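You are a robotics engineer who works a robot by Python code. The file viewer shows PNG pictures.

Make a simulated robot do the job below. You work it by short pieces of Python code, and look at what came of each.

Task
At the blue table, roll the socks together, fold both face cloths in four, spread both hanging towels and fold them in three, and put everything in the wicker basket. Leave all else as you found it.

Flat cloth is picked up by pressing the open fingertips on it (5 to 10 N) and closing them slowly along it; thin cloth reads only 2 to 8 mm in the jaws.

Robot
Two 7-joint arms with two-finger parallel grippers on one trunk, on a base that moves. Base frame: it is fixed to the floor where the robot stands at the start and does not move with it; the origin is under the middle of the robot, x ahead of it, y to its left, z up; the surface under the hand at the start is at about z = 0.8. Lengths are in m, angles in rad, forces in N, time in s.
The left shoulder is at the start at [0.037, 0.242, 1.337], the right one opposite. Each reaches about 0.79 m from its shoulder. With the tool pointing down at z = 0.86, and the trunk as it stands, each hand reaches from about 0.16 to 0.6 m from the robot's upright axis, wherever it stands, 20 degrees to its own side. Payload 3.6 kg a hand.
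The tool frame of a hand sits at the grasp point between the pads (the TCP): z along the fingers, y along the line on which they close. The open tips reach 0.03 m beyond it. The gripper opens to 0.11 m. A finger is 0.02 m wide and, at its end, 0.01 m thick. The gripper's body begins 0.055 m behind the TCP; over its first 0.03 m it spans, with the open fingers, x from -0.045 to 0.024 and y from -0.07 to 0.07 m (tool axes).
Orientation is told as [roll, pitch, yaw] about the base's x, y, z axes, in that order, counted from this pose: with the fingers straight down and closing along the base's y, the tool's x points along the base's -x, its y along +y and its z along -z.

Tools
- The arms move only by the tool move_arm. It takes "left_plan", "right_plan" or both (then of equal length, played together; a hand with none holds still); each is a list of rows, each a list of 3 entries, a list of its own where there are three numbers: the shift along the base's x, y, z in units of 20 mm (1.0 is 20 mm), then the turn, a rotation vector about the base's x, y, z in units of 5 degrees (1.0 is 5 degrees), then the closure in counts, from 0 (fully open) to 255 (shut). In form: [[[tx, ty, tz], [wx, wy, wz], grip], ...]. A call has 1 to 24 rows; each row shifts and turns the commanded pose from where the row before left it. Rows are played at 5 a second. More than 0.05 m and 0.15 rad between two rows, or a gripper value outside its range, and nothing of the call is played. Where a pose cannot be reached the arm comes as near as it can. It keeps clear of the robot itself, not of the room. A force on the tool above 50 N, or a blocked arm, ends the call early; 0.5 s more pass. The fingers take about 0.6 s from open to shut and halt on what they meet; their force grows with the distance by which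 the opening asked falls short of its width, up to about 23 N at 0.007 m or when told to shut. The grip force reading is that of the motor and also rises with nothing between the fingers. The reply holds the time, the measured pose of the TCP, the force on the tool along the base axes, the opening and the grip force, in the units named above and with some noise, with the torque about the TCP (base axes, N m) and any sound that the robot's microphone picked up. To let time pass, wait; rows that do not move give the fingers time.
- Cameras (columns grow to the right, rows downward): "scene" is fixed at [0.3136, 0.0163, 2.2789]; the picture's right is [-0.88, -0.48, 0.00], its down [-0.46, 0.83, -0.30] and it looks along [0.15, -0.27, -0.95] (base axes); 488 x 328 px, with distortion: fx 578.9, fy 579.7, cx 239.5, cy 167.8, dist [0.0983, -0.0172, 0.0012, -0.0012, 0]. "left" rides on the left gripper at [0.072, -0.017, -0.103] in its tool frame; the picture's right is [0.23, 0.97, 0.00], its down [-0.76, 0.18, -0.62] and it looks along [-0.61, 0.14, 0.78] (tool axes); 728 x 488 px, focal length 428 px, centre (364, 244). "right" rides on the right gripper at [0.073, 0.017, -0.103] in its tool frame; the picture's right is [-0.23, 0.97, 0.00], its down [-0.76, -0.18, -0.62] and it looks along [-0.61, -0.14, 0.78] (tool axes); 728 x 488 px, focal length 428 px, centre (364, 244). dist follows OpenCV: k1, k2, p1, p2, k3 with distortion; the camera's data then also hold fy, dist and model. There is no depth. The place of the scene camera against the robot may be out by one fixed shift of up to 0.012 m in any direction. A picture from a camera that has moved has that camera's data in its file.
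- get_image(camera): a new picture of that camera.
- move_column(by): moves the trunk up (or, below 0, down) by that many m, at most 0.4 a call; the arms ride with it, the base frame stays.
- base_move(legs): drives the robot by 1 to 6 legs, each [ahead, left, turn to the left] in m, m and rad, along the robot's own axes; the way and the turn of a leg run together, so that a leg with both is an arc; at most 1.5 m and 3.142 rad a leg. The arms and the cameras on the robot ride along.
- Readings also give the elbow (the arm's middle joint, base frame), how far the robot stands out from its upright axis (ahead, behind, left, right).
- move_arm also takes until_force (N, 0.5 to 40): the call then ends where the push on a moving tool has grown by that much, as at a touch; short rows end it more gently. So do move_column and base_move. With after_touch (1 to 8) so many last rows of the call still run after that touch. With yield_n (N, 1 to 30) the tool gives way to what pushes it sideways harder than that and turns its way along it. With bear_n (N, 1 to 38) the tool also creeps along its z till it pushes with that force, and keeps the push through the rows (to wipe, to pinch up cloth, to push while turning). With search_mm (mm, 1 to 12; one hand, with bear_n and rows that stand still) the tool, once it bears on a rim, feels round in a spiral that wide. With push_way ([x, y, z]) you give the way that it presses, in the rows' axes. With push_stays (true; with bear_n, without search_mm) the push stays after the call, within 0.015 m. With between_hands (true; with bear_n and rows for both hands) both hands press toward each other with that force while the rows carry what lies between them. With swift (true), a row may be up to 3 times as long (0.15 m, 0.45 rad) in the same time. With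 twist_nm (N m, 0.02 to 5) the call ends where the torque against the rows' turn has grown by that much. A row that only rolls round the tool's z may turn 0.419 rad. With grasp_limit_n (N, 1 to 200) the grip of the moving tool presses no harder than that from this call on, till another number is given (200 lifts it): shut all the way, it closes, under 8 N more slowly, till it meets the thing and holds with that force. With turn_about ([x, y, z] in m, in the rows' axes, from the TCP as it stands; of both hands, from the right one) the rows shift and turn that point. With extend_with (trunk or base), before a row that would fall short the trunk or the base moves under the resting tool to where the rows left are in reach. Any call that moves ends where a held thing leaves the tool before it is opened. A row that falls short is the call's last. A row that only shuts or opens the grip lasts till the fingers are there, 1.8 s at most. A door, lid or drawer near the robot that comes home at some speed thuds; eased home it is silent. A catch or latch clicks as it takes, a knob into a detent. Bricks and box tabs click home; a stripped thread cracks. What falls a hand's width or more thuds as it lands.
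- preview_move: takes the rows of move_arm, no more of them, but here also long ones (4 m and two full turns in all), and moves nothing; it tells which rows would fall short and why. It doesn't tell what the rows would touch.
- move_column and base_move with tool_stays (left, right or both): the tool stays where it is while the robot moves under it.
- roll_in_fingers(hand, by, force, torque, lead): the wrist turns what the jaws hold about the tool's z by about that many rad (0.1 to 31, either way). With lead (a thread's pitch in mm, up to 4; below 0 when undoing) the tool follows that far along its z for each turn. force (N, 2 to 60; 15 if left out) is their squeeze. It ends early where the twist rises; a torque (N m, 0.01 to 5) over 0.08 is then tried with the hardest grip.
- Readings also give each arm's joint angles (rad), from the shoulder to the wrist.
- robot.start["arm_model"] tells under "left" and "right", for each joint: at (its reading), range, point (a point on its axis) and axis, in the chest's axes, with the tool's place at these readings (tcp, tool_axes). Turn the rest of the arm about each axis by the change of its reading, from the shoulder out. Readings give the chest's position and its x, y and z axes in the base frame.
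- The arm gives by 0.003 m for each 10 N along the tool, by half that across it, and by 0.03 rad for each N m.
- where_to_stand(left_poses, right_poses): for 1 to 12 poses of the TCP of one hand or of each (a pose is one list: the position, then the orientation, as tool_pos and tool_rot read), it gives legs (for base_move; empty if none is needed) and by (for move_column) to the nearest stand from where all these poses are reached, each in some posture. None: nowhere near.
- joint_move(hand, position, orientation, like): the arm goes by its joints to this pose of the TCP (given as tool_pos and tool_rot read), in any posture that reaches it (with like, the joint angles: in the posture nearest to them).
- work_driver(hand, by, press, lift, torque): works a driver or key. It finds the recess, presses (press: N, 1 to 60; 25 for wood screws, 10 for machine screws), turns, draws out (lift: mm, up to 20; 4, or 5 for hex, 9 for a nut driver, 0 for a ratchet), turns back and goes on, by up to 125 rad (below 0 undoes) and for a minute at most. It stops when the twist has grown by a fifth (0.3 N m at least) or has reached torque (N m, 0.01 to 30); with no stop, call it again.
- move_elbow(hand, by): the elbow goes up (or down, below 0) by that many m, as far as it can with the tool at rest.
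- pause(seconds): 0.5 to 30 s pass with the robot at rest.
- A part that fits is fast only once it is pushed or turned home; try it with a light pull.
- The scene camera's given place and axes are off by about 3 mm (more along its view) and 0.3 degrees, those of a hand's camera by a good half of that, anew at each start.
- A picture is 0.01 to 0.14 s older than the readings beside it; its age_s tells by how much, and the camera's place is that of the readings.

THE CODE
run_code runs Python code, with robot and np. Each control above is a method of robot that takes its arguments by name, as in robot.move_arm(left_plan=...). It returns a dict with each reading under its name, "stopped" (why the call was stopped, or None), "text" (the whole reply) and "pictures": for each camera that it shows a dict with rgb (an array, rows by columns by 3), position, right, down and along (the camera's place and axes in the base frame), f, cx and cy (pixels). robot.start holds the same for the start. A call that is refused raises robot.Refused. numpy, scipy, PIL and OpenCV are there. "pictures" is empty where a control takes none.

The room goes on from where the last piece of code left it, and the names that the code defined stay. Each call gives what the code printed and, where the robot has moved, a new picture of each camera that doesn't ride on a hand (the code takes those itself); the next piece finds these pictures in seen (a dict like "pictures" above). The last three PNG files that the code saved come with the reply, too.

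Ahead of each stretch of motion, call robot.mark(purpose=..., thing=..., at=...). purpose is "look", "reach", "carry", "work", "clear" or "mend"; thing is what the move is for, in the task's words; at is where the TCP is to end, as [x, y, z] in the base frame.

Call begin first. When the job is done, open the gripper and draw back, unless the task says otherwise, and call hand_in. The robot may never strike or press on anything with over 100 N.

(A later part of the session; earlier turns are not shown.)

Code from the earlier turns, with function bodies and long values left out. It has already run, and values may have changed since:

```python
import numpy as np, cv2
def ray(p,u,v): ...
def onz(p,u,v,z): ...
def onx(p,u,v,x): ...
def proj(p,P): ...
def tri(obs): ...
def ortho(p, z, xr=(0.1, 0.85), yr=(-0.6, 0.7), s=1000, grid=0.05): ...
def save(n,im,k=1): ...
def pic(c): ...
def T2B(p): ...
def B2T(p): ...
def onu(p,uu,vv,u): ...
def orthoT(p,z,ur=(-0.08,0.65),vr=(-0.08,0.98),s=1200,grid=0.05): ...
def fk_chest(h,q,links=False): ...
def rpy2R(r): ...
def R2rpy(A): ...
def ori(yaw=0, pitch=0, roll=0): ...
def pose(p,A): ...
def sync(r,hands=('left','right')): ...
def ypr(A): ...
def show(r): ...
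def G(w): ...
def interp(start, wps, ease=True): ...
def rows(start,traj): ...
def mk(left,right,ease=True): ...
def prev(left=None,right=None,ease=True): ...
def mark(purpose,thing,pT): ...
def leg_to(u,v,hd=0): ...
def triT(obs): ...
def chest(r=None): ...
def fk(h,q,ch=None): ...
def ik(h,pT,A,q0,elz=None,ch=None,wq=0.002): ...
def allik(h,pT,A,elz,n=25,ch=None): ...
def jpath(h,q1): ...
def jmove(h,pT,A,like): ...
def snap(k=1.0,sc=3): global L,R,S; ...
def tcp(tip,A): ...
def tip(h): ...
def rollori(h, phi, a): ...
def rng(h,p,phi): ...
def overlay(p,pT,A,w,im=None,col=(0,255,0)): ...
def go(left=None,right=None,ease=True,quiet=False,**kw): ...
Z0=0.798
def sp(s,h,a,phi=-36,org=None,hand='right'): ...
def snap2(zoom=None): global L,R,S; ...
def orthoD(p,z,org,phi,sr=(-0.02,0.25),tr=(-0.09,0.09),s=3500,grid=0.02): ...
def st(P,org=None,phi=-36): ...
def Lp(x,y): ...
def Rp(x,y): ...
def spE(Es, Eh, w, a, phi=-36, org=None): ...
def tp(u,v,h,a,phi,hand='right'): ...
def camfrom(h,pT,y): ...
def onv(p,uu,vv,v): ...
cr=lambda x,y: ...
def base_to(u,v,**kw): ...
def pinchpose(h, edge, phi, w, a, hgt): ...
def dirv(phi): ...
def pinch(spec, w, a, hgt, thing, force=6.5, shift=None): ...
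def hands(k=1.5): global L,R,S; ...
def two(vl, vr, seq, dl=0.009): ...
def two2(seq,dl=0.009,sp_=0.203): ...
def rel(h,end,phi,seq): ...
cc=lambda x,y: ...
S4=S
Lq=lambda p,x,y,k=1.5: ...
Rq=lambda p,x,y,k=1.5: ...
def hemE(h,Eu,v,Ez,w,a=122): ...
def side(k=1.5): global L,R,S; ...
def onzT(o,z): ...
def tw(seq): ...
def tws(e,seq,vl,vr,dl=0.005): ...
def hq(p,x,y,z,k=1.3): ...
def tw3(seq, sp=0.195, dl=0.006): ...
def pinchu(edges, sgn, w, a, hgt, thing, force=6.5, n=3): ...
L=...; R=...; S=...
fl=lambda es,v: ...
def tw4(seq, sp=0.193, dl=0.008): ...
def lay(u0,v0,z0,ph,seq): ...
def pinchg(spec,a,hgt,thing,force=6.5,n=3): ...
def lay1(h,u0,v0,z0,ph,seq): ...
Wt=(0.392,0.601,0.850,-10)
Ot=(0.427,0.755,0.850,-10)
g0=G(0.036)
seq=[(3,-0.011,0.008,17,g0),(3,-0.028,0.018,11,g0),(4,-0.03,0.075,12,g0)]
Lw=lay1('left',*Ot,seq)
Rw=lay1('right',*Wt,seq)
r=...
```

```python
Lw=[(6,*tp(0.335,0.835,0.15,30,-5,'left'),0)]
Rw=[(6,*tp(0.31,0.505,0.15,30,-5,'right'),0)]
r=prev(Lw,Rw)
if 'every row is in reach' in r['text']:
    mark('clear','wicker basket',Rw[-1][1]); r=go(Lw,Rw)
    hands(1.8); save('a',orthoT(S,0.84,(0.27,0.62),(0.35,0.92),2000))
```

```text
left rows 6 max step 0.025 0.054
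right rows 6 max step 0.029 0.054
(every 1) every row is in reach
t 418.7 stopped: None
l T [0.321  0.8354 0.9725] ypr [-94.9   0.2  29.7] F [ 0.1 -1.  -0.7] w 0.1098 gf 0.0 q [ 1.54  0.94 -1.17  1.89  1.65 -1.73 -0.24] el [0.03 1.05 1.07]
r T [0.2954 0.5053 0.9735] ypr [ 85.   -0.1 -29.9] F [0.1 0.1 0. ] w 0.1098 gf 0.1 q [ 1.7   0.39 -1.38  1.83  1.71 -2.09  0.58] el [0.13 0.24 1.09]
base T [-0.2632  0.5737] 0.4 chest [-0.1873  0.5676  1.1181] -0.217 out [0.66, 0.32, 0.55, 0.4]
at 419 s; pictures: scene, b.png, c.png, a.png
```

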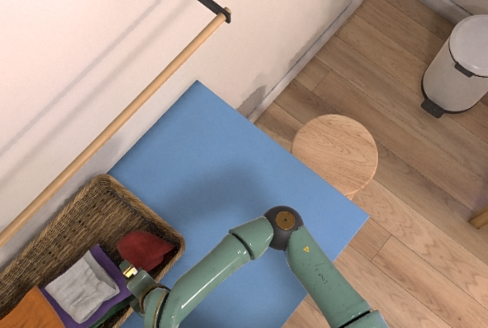

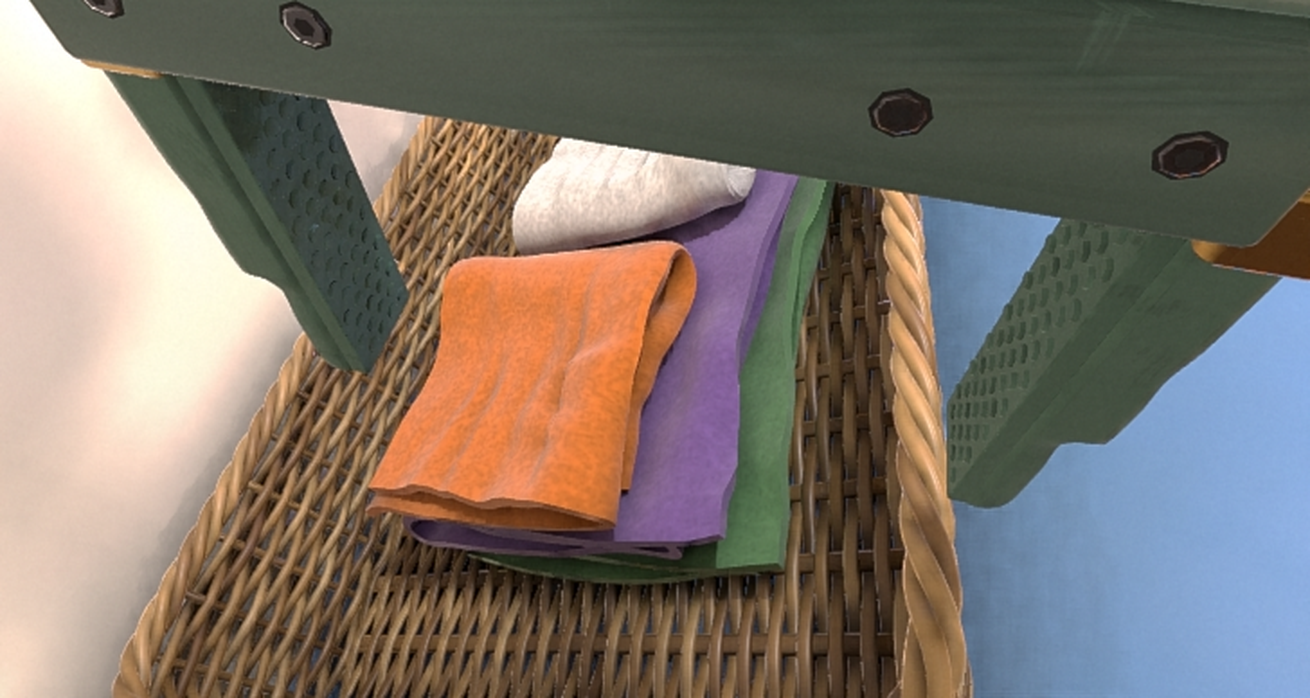

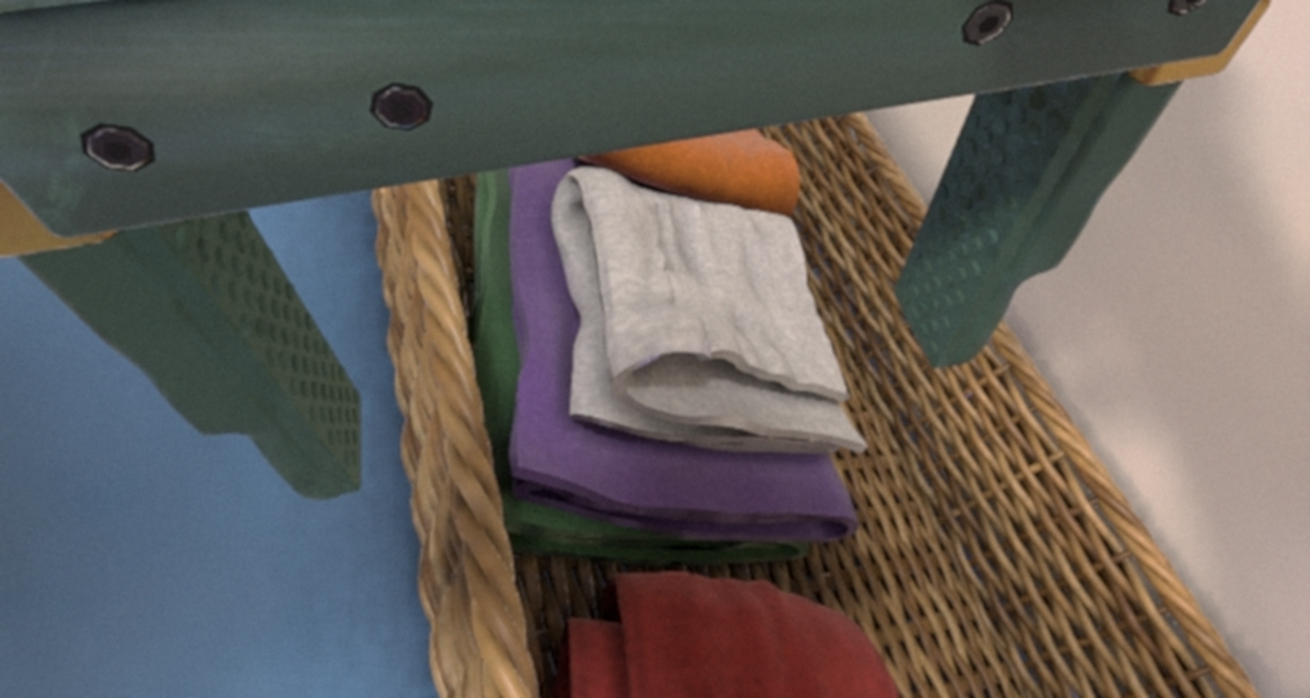

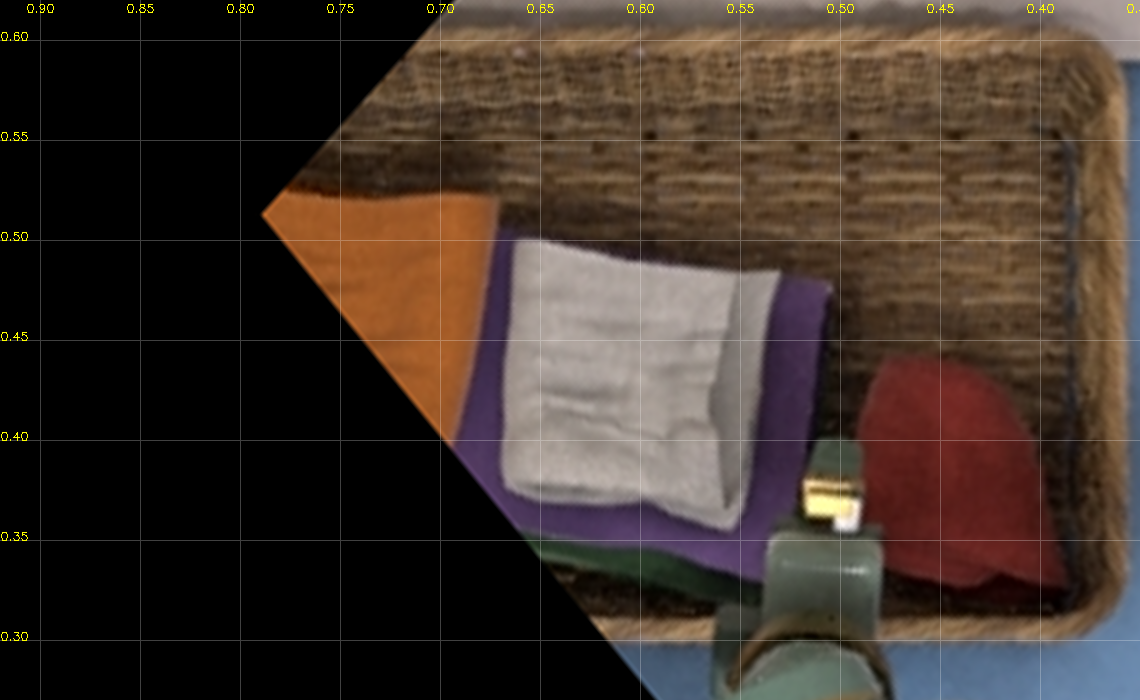

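```python
L6,R6,S6=L,R,S
save('a',L['rgb'][::-1,::-1][220:440,190:470].copy(),5)
h8=lambda p,x,y,z: hq(p,x,y,z,1.8)
print('orange top corners',[h8(L,*p,0.845) for p in ((371,488),(615,526),(455,262),(680,243))],'3rd',h8(L,368,510,0.84),'lower near',h8(L,630,490,0.835))
print('purple',[h8(L,*p,z) for p,z in (((410,522),0.825),((681,556),0.823),((725,540),0.83))],'green',[h8(L,*p,0.815) for p in ((470,556),(783,568))])
print('white',[h8(R,*p,z) for p,z in (((570,415),0.833),((615,380),0.848),((846,400),0.848),((865,448),0.842))])
save('b',orthoT(L,0.84,(0.33,0.6),(0.62,0.88),3500,0.02))
save('c',R['rgb'][::-1,::-1][170:488,250:530].copy(),3.5)
```

```text
orange top corners [array([0.5442, 0.7897, 0.845 ]), array([0.4118, 0.8149, 0.845 ]), array([0.5533, 0.6552, 0.845 ]), array([0.4063, 0.6863, 0.845 ])] 3rd [0.5469 0.7973 0.84  ] lower near [0.4154 0.7969 0.835 ]
purple [array([0.5357, 0.7969, 0.825 ]), array([0.3977, 0.8169, 0.823 ]), array([0.3778, 0.8152, 0.83  ])] green [array([0.5038, 0.8093, 0.815 ]), array([0.3634, 0.8191, 0.815 ])]
white [array([0.3602, 0.5603, 0.833 ]), array([0.3731, 0.5658, 0.848 ]), array([0.4903, 0.5555, 0.848 ]), array([0.4949, 0.5351, 0.842 ])]
at 419 s; pictures: a.png, b.png, c.png
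```

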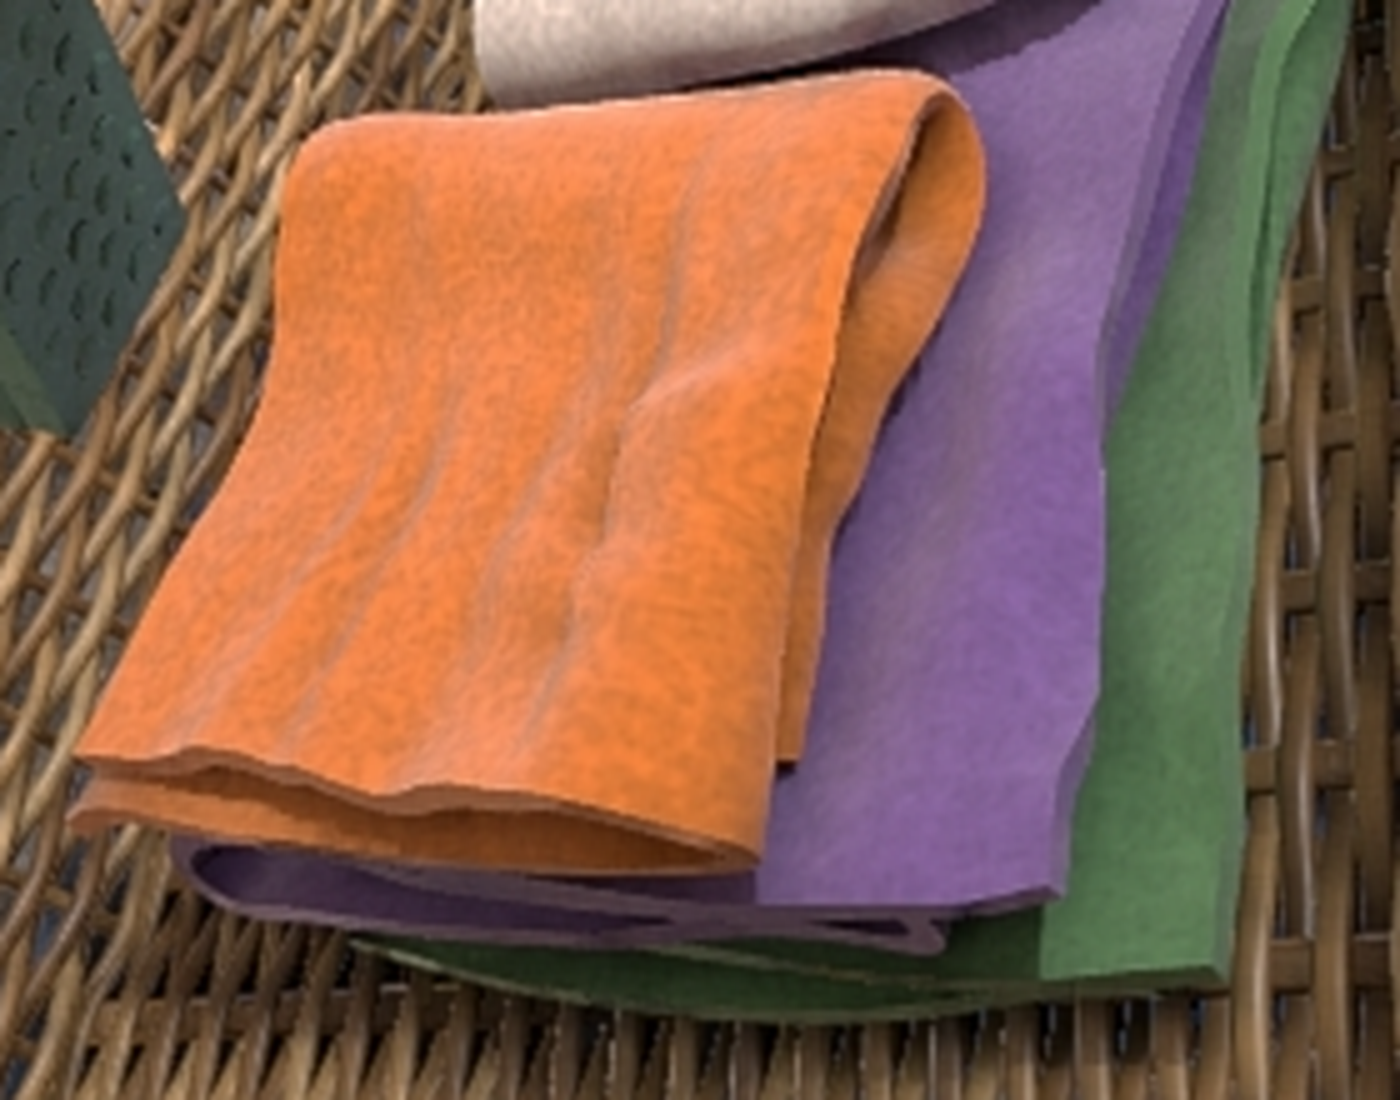

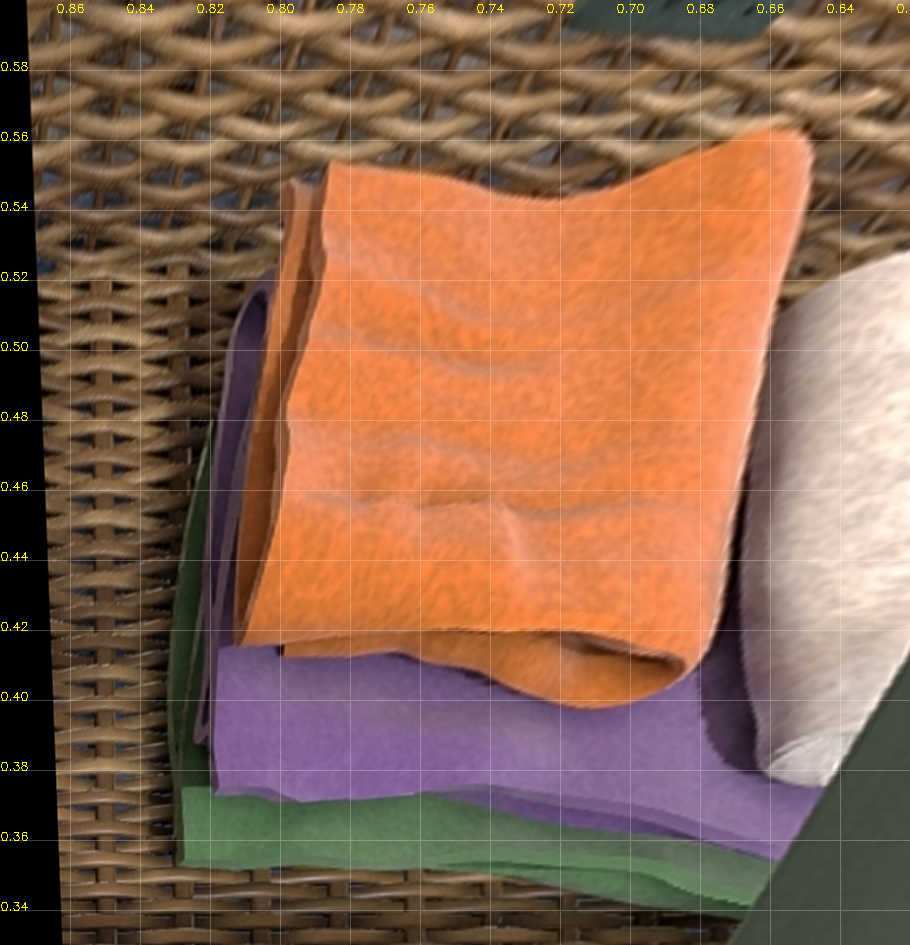

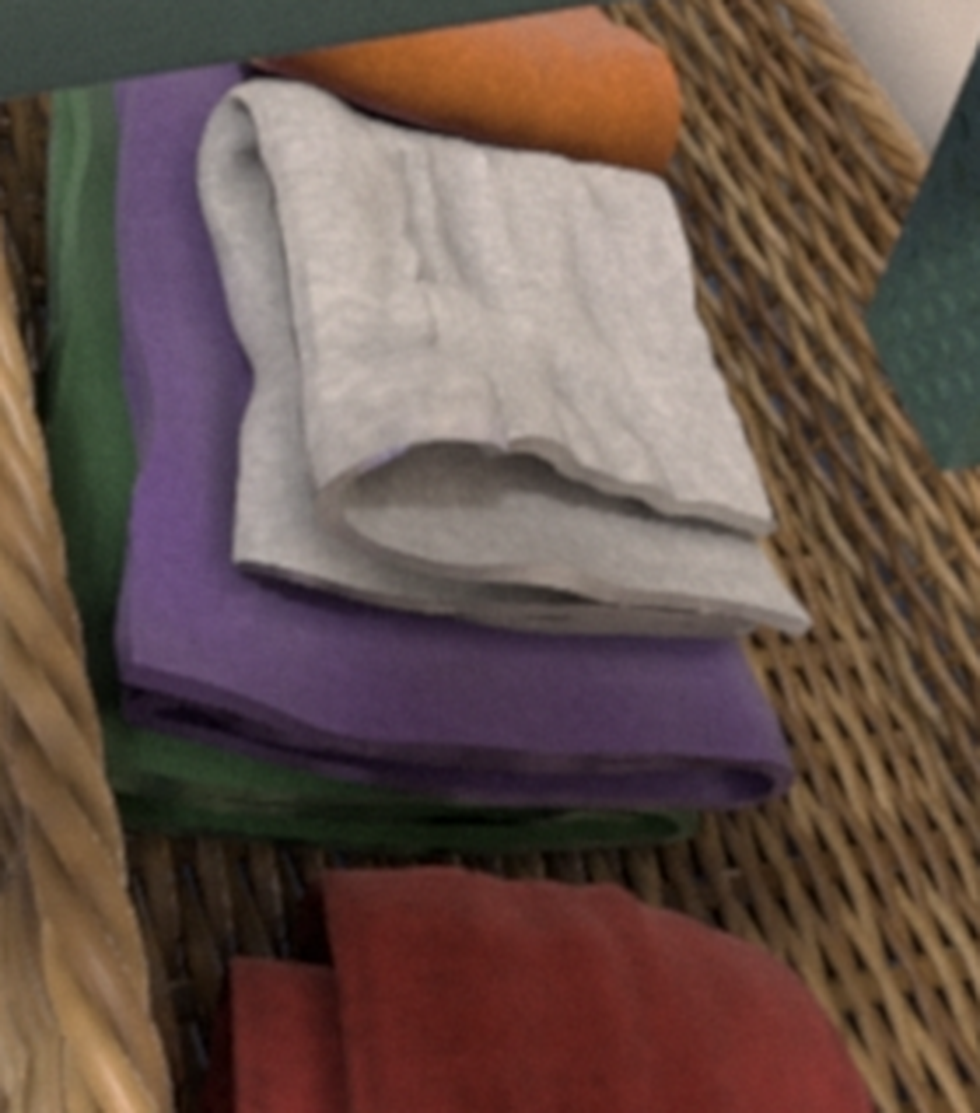

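```python
Lw=[(7,*tp(0.235,0.77,0.235,40,0,'left'),0)]
Rw=[(7,*tp(0.25,0.385,0.225,38,0,'right'),0)]
r=prev(Lw,Rw)
if 'every row is in reach' in r['text']:
    mark('clear','wicker basket',Rw[-1][1]); r=go(Lw,Rw)
    hands(1.6); save('a',np.hstack([orthoT(p,0.84,(0.27,0.62),(0.33,0.62),2200) for p in (S4,S)]))
```

```text
left rows 7 max step 0.032 0.028
right rows 7 max step 0.033 0.024
(every 1) every row is in reach
t 420.6 stopped: None
l T [0.2163 0.7696 1.0552] ypr [-90.2   0.1  39.9] F [-0.2 -1.5 -0.7] w 0.1098 gf 0.1 q [ 1.82  0.93 -1.25  2.37  1.83 -2.06  0.47] el [0.04 1.05 1.13]
r T [0.2306 0.3847 1.0461] ypr [ 89.9  -0.1 -37.8] F [-0.8  0.3  0.3] w 0.1098 gf 0.2 q [ 1.8   0.86 -1.27  2.3   1.84 -2.09  0.5 ] el [0.06 0.11 1.13]
base T [-0.2632  0.5737] 0.4 chest [-0.1876  0.5674  1.1181] -0.216 out [0.56, 0.32, 0.54, 0.53]
at 421 s; pictures: scene, b.png, c.png, a.png
```

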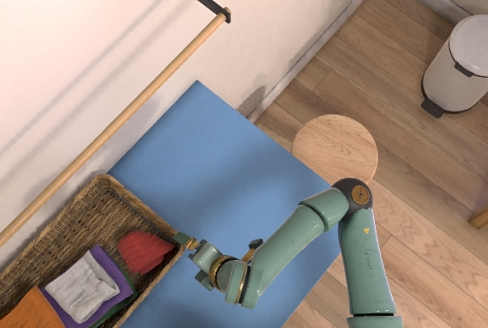

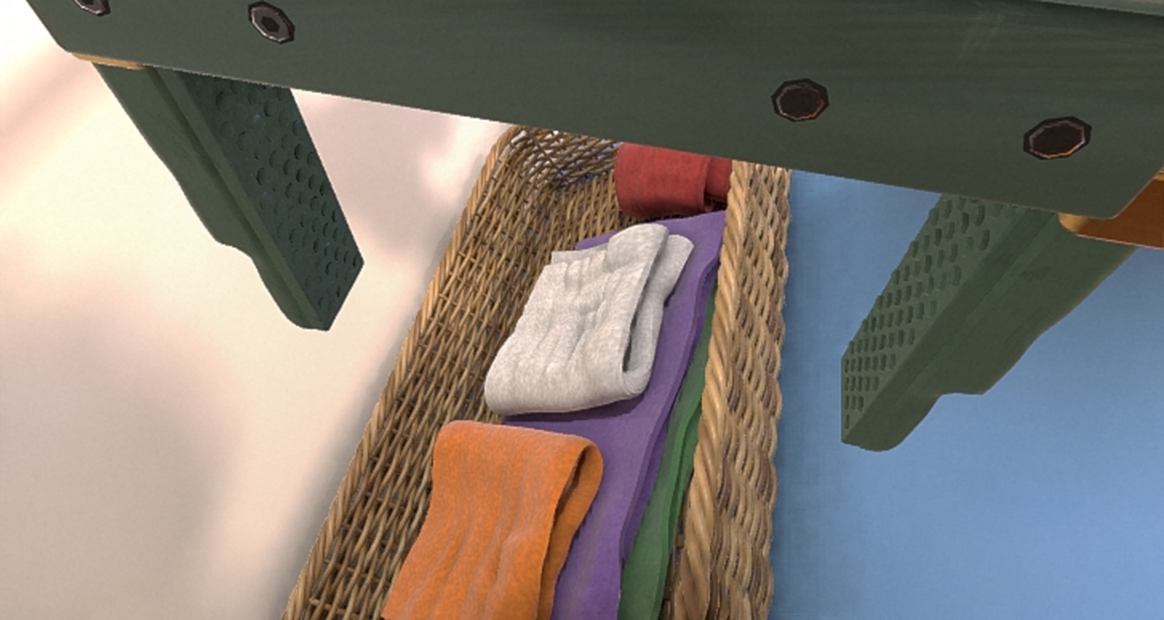

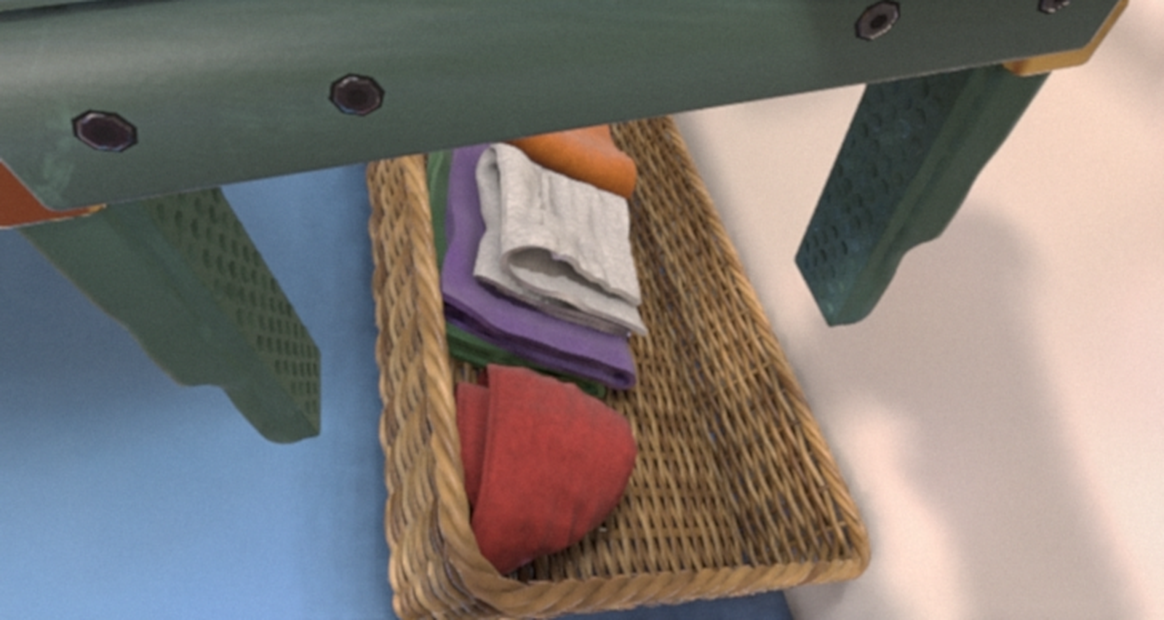

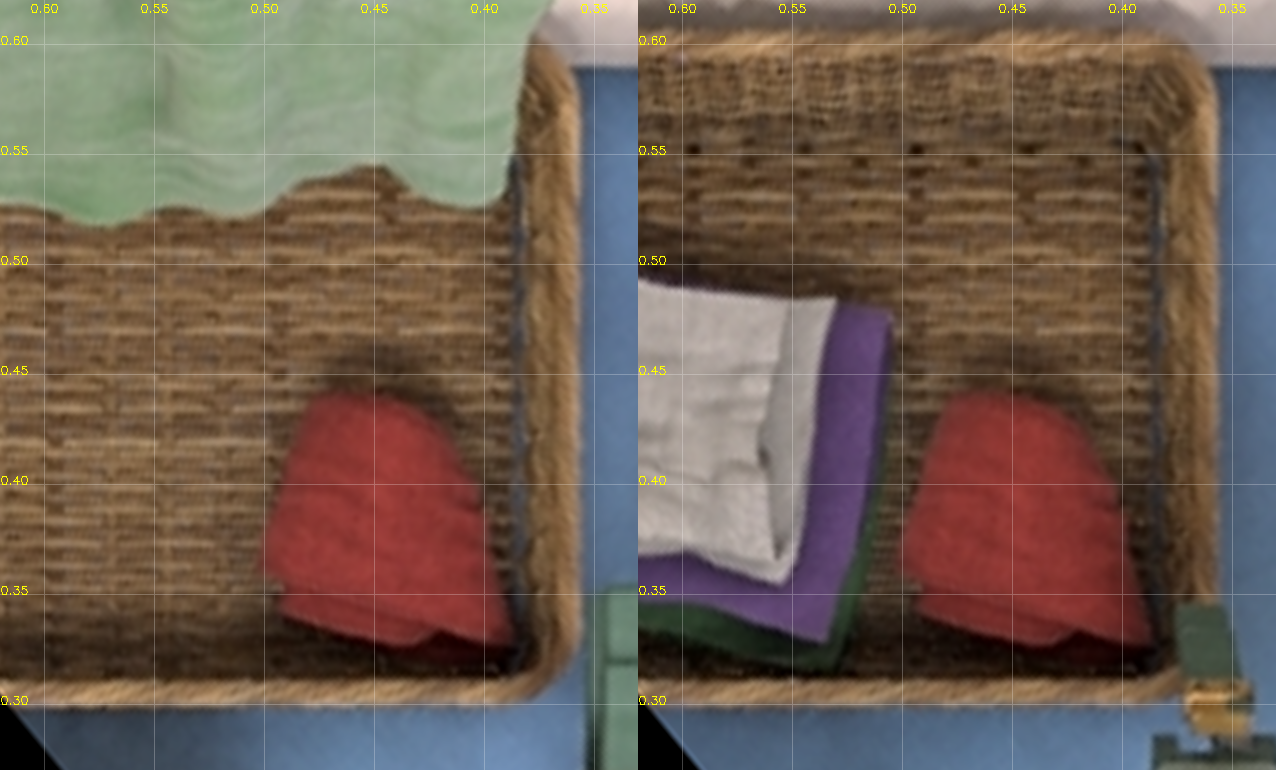

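Request:
hand_in()

```text
Handed in.
```

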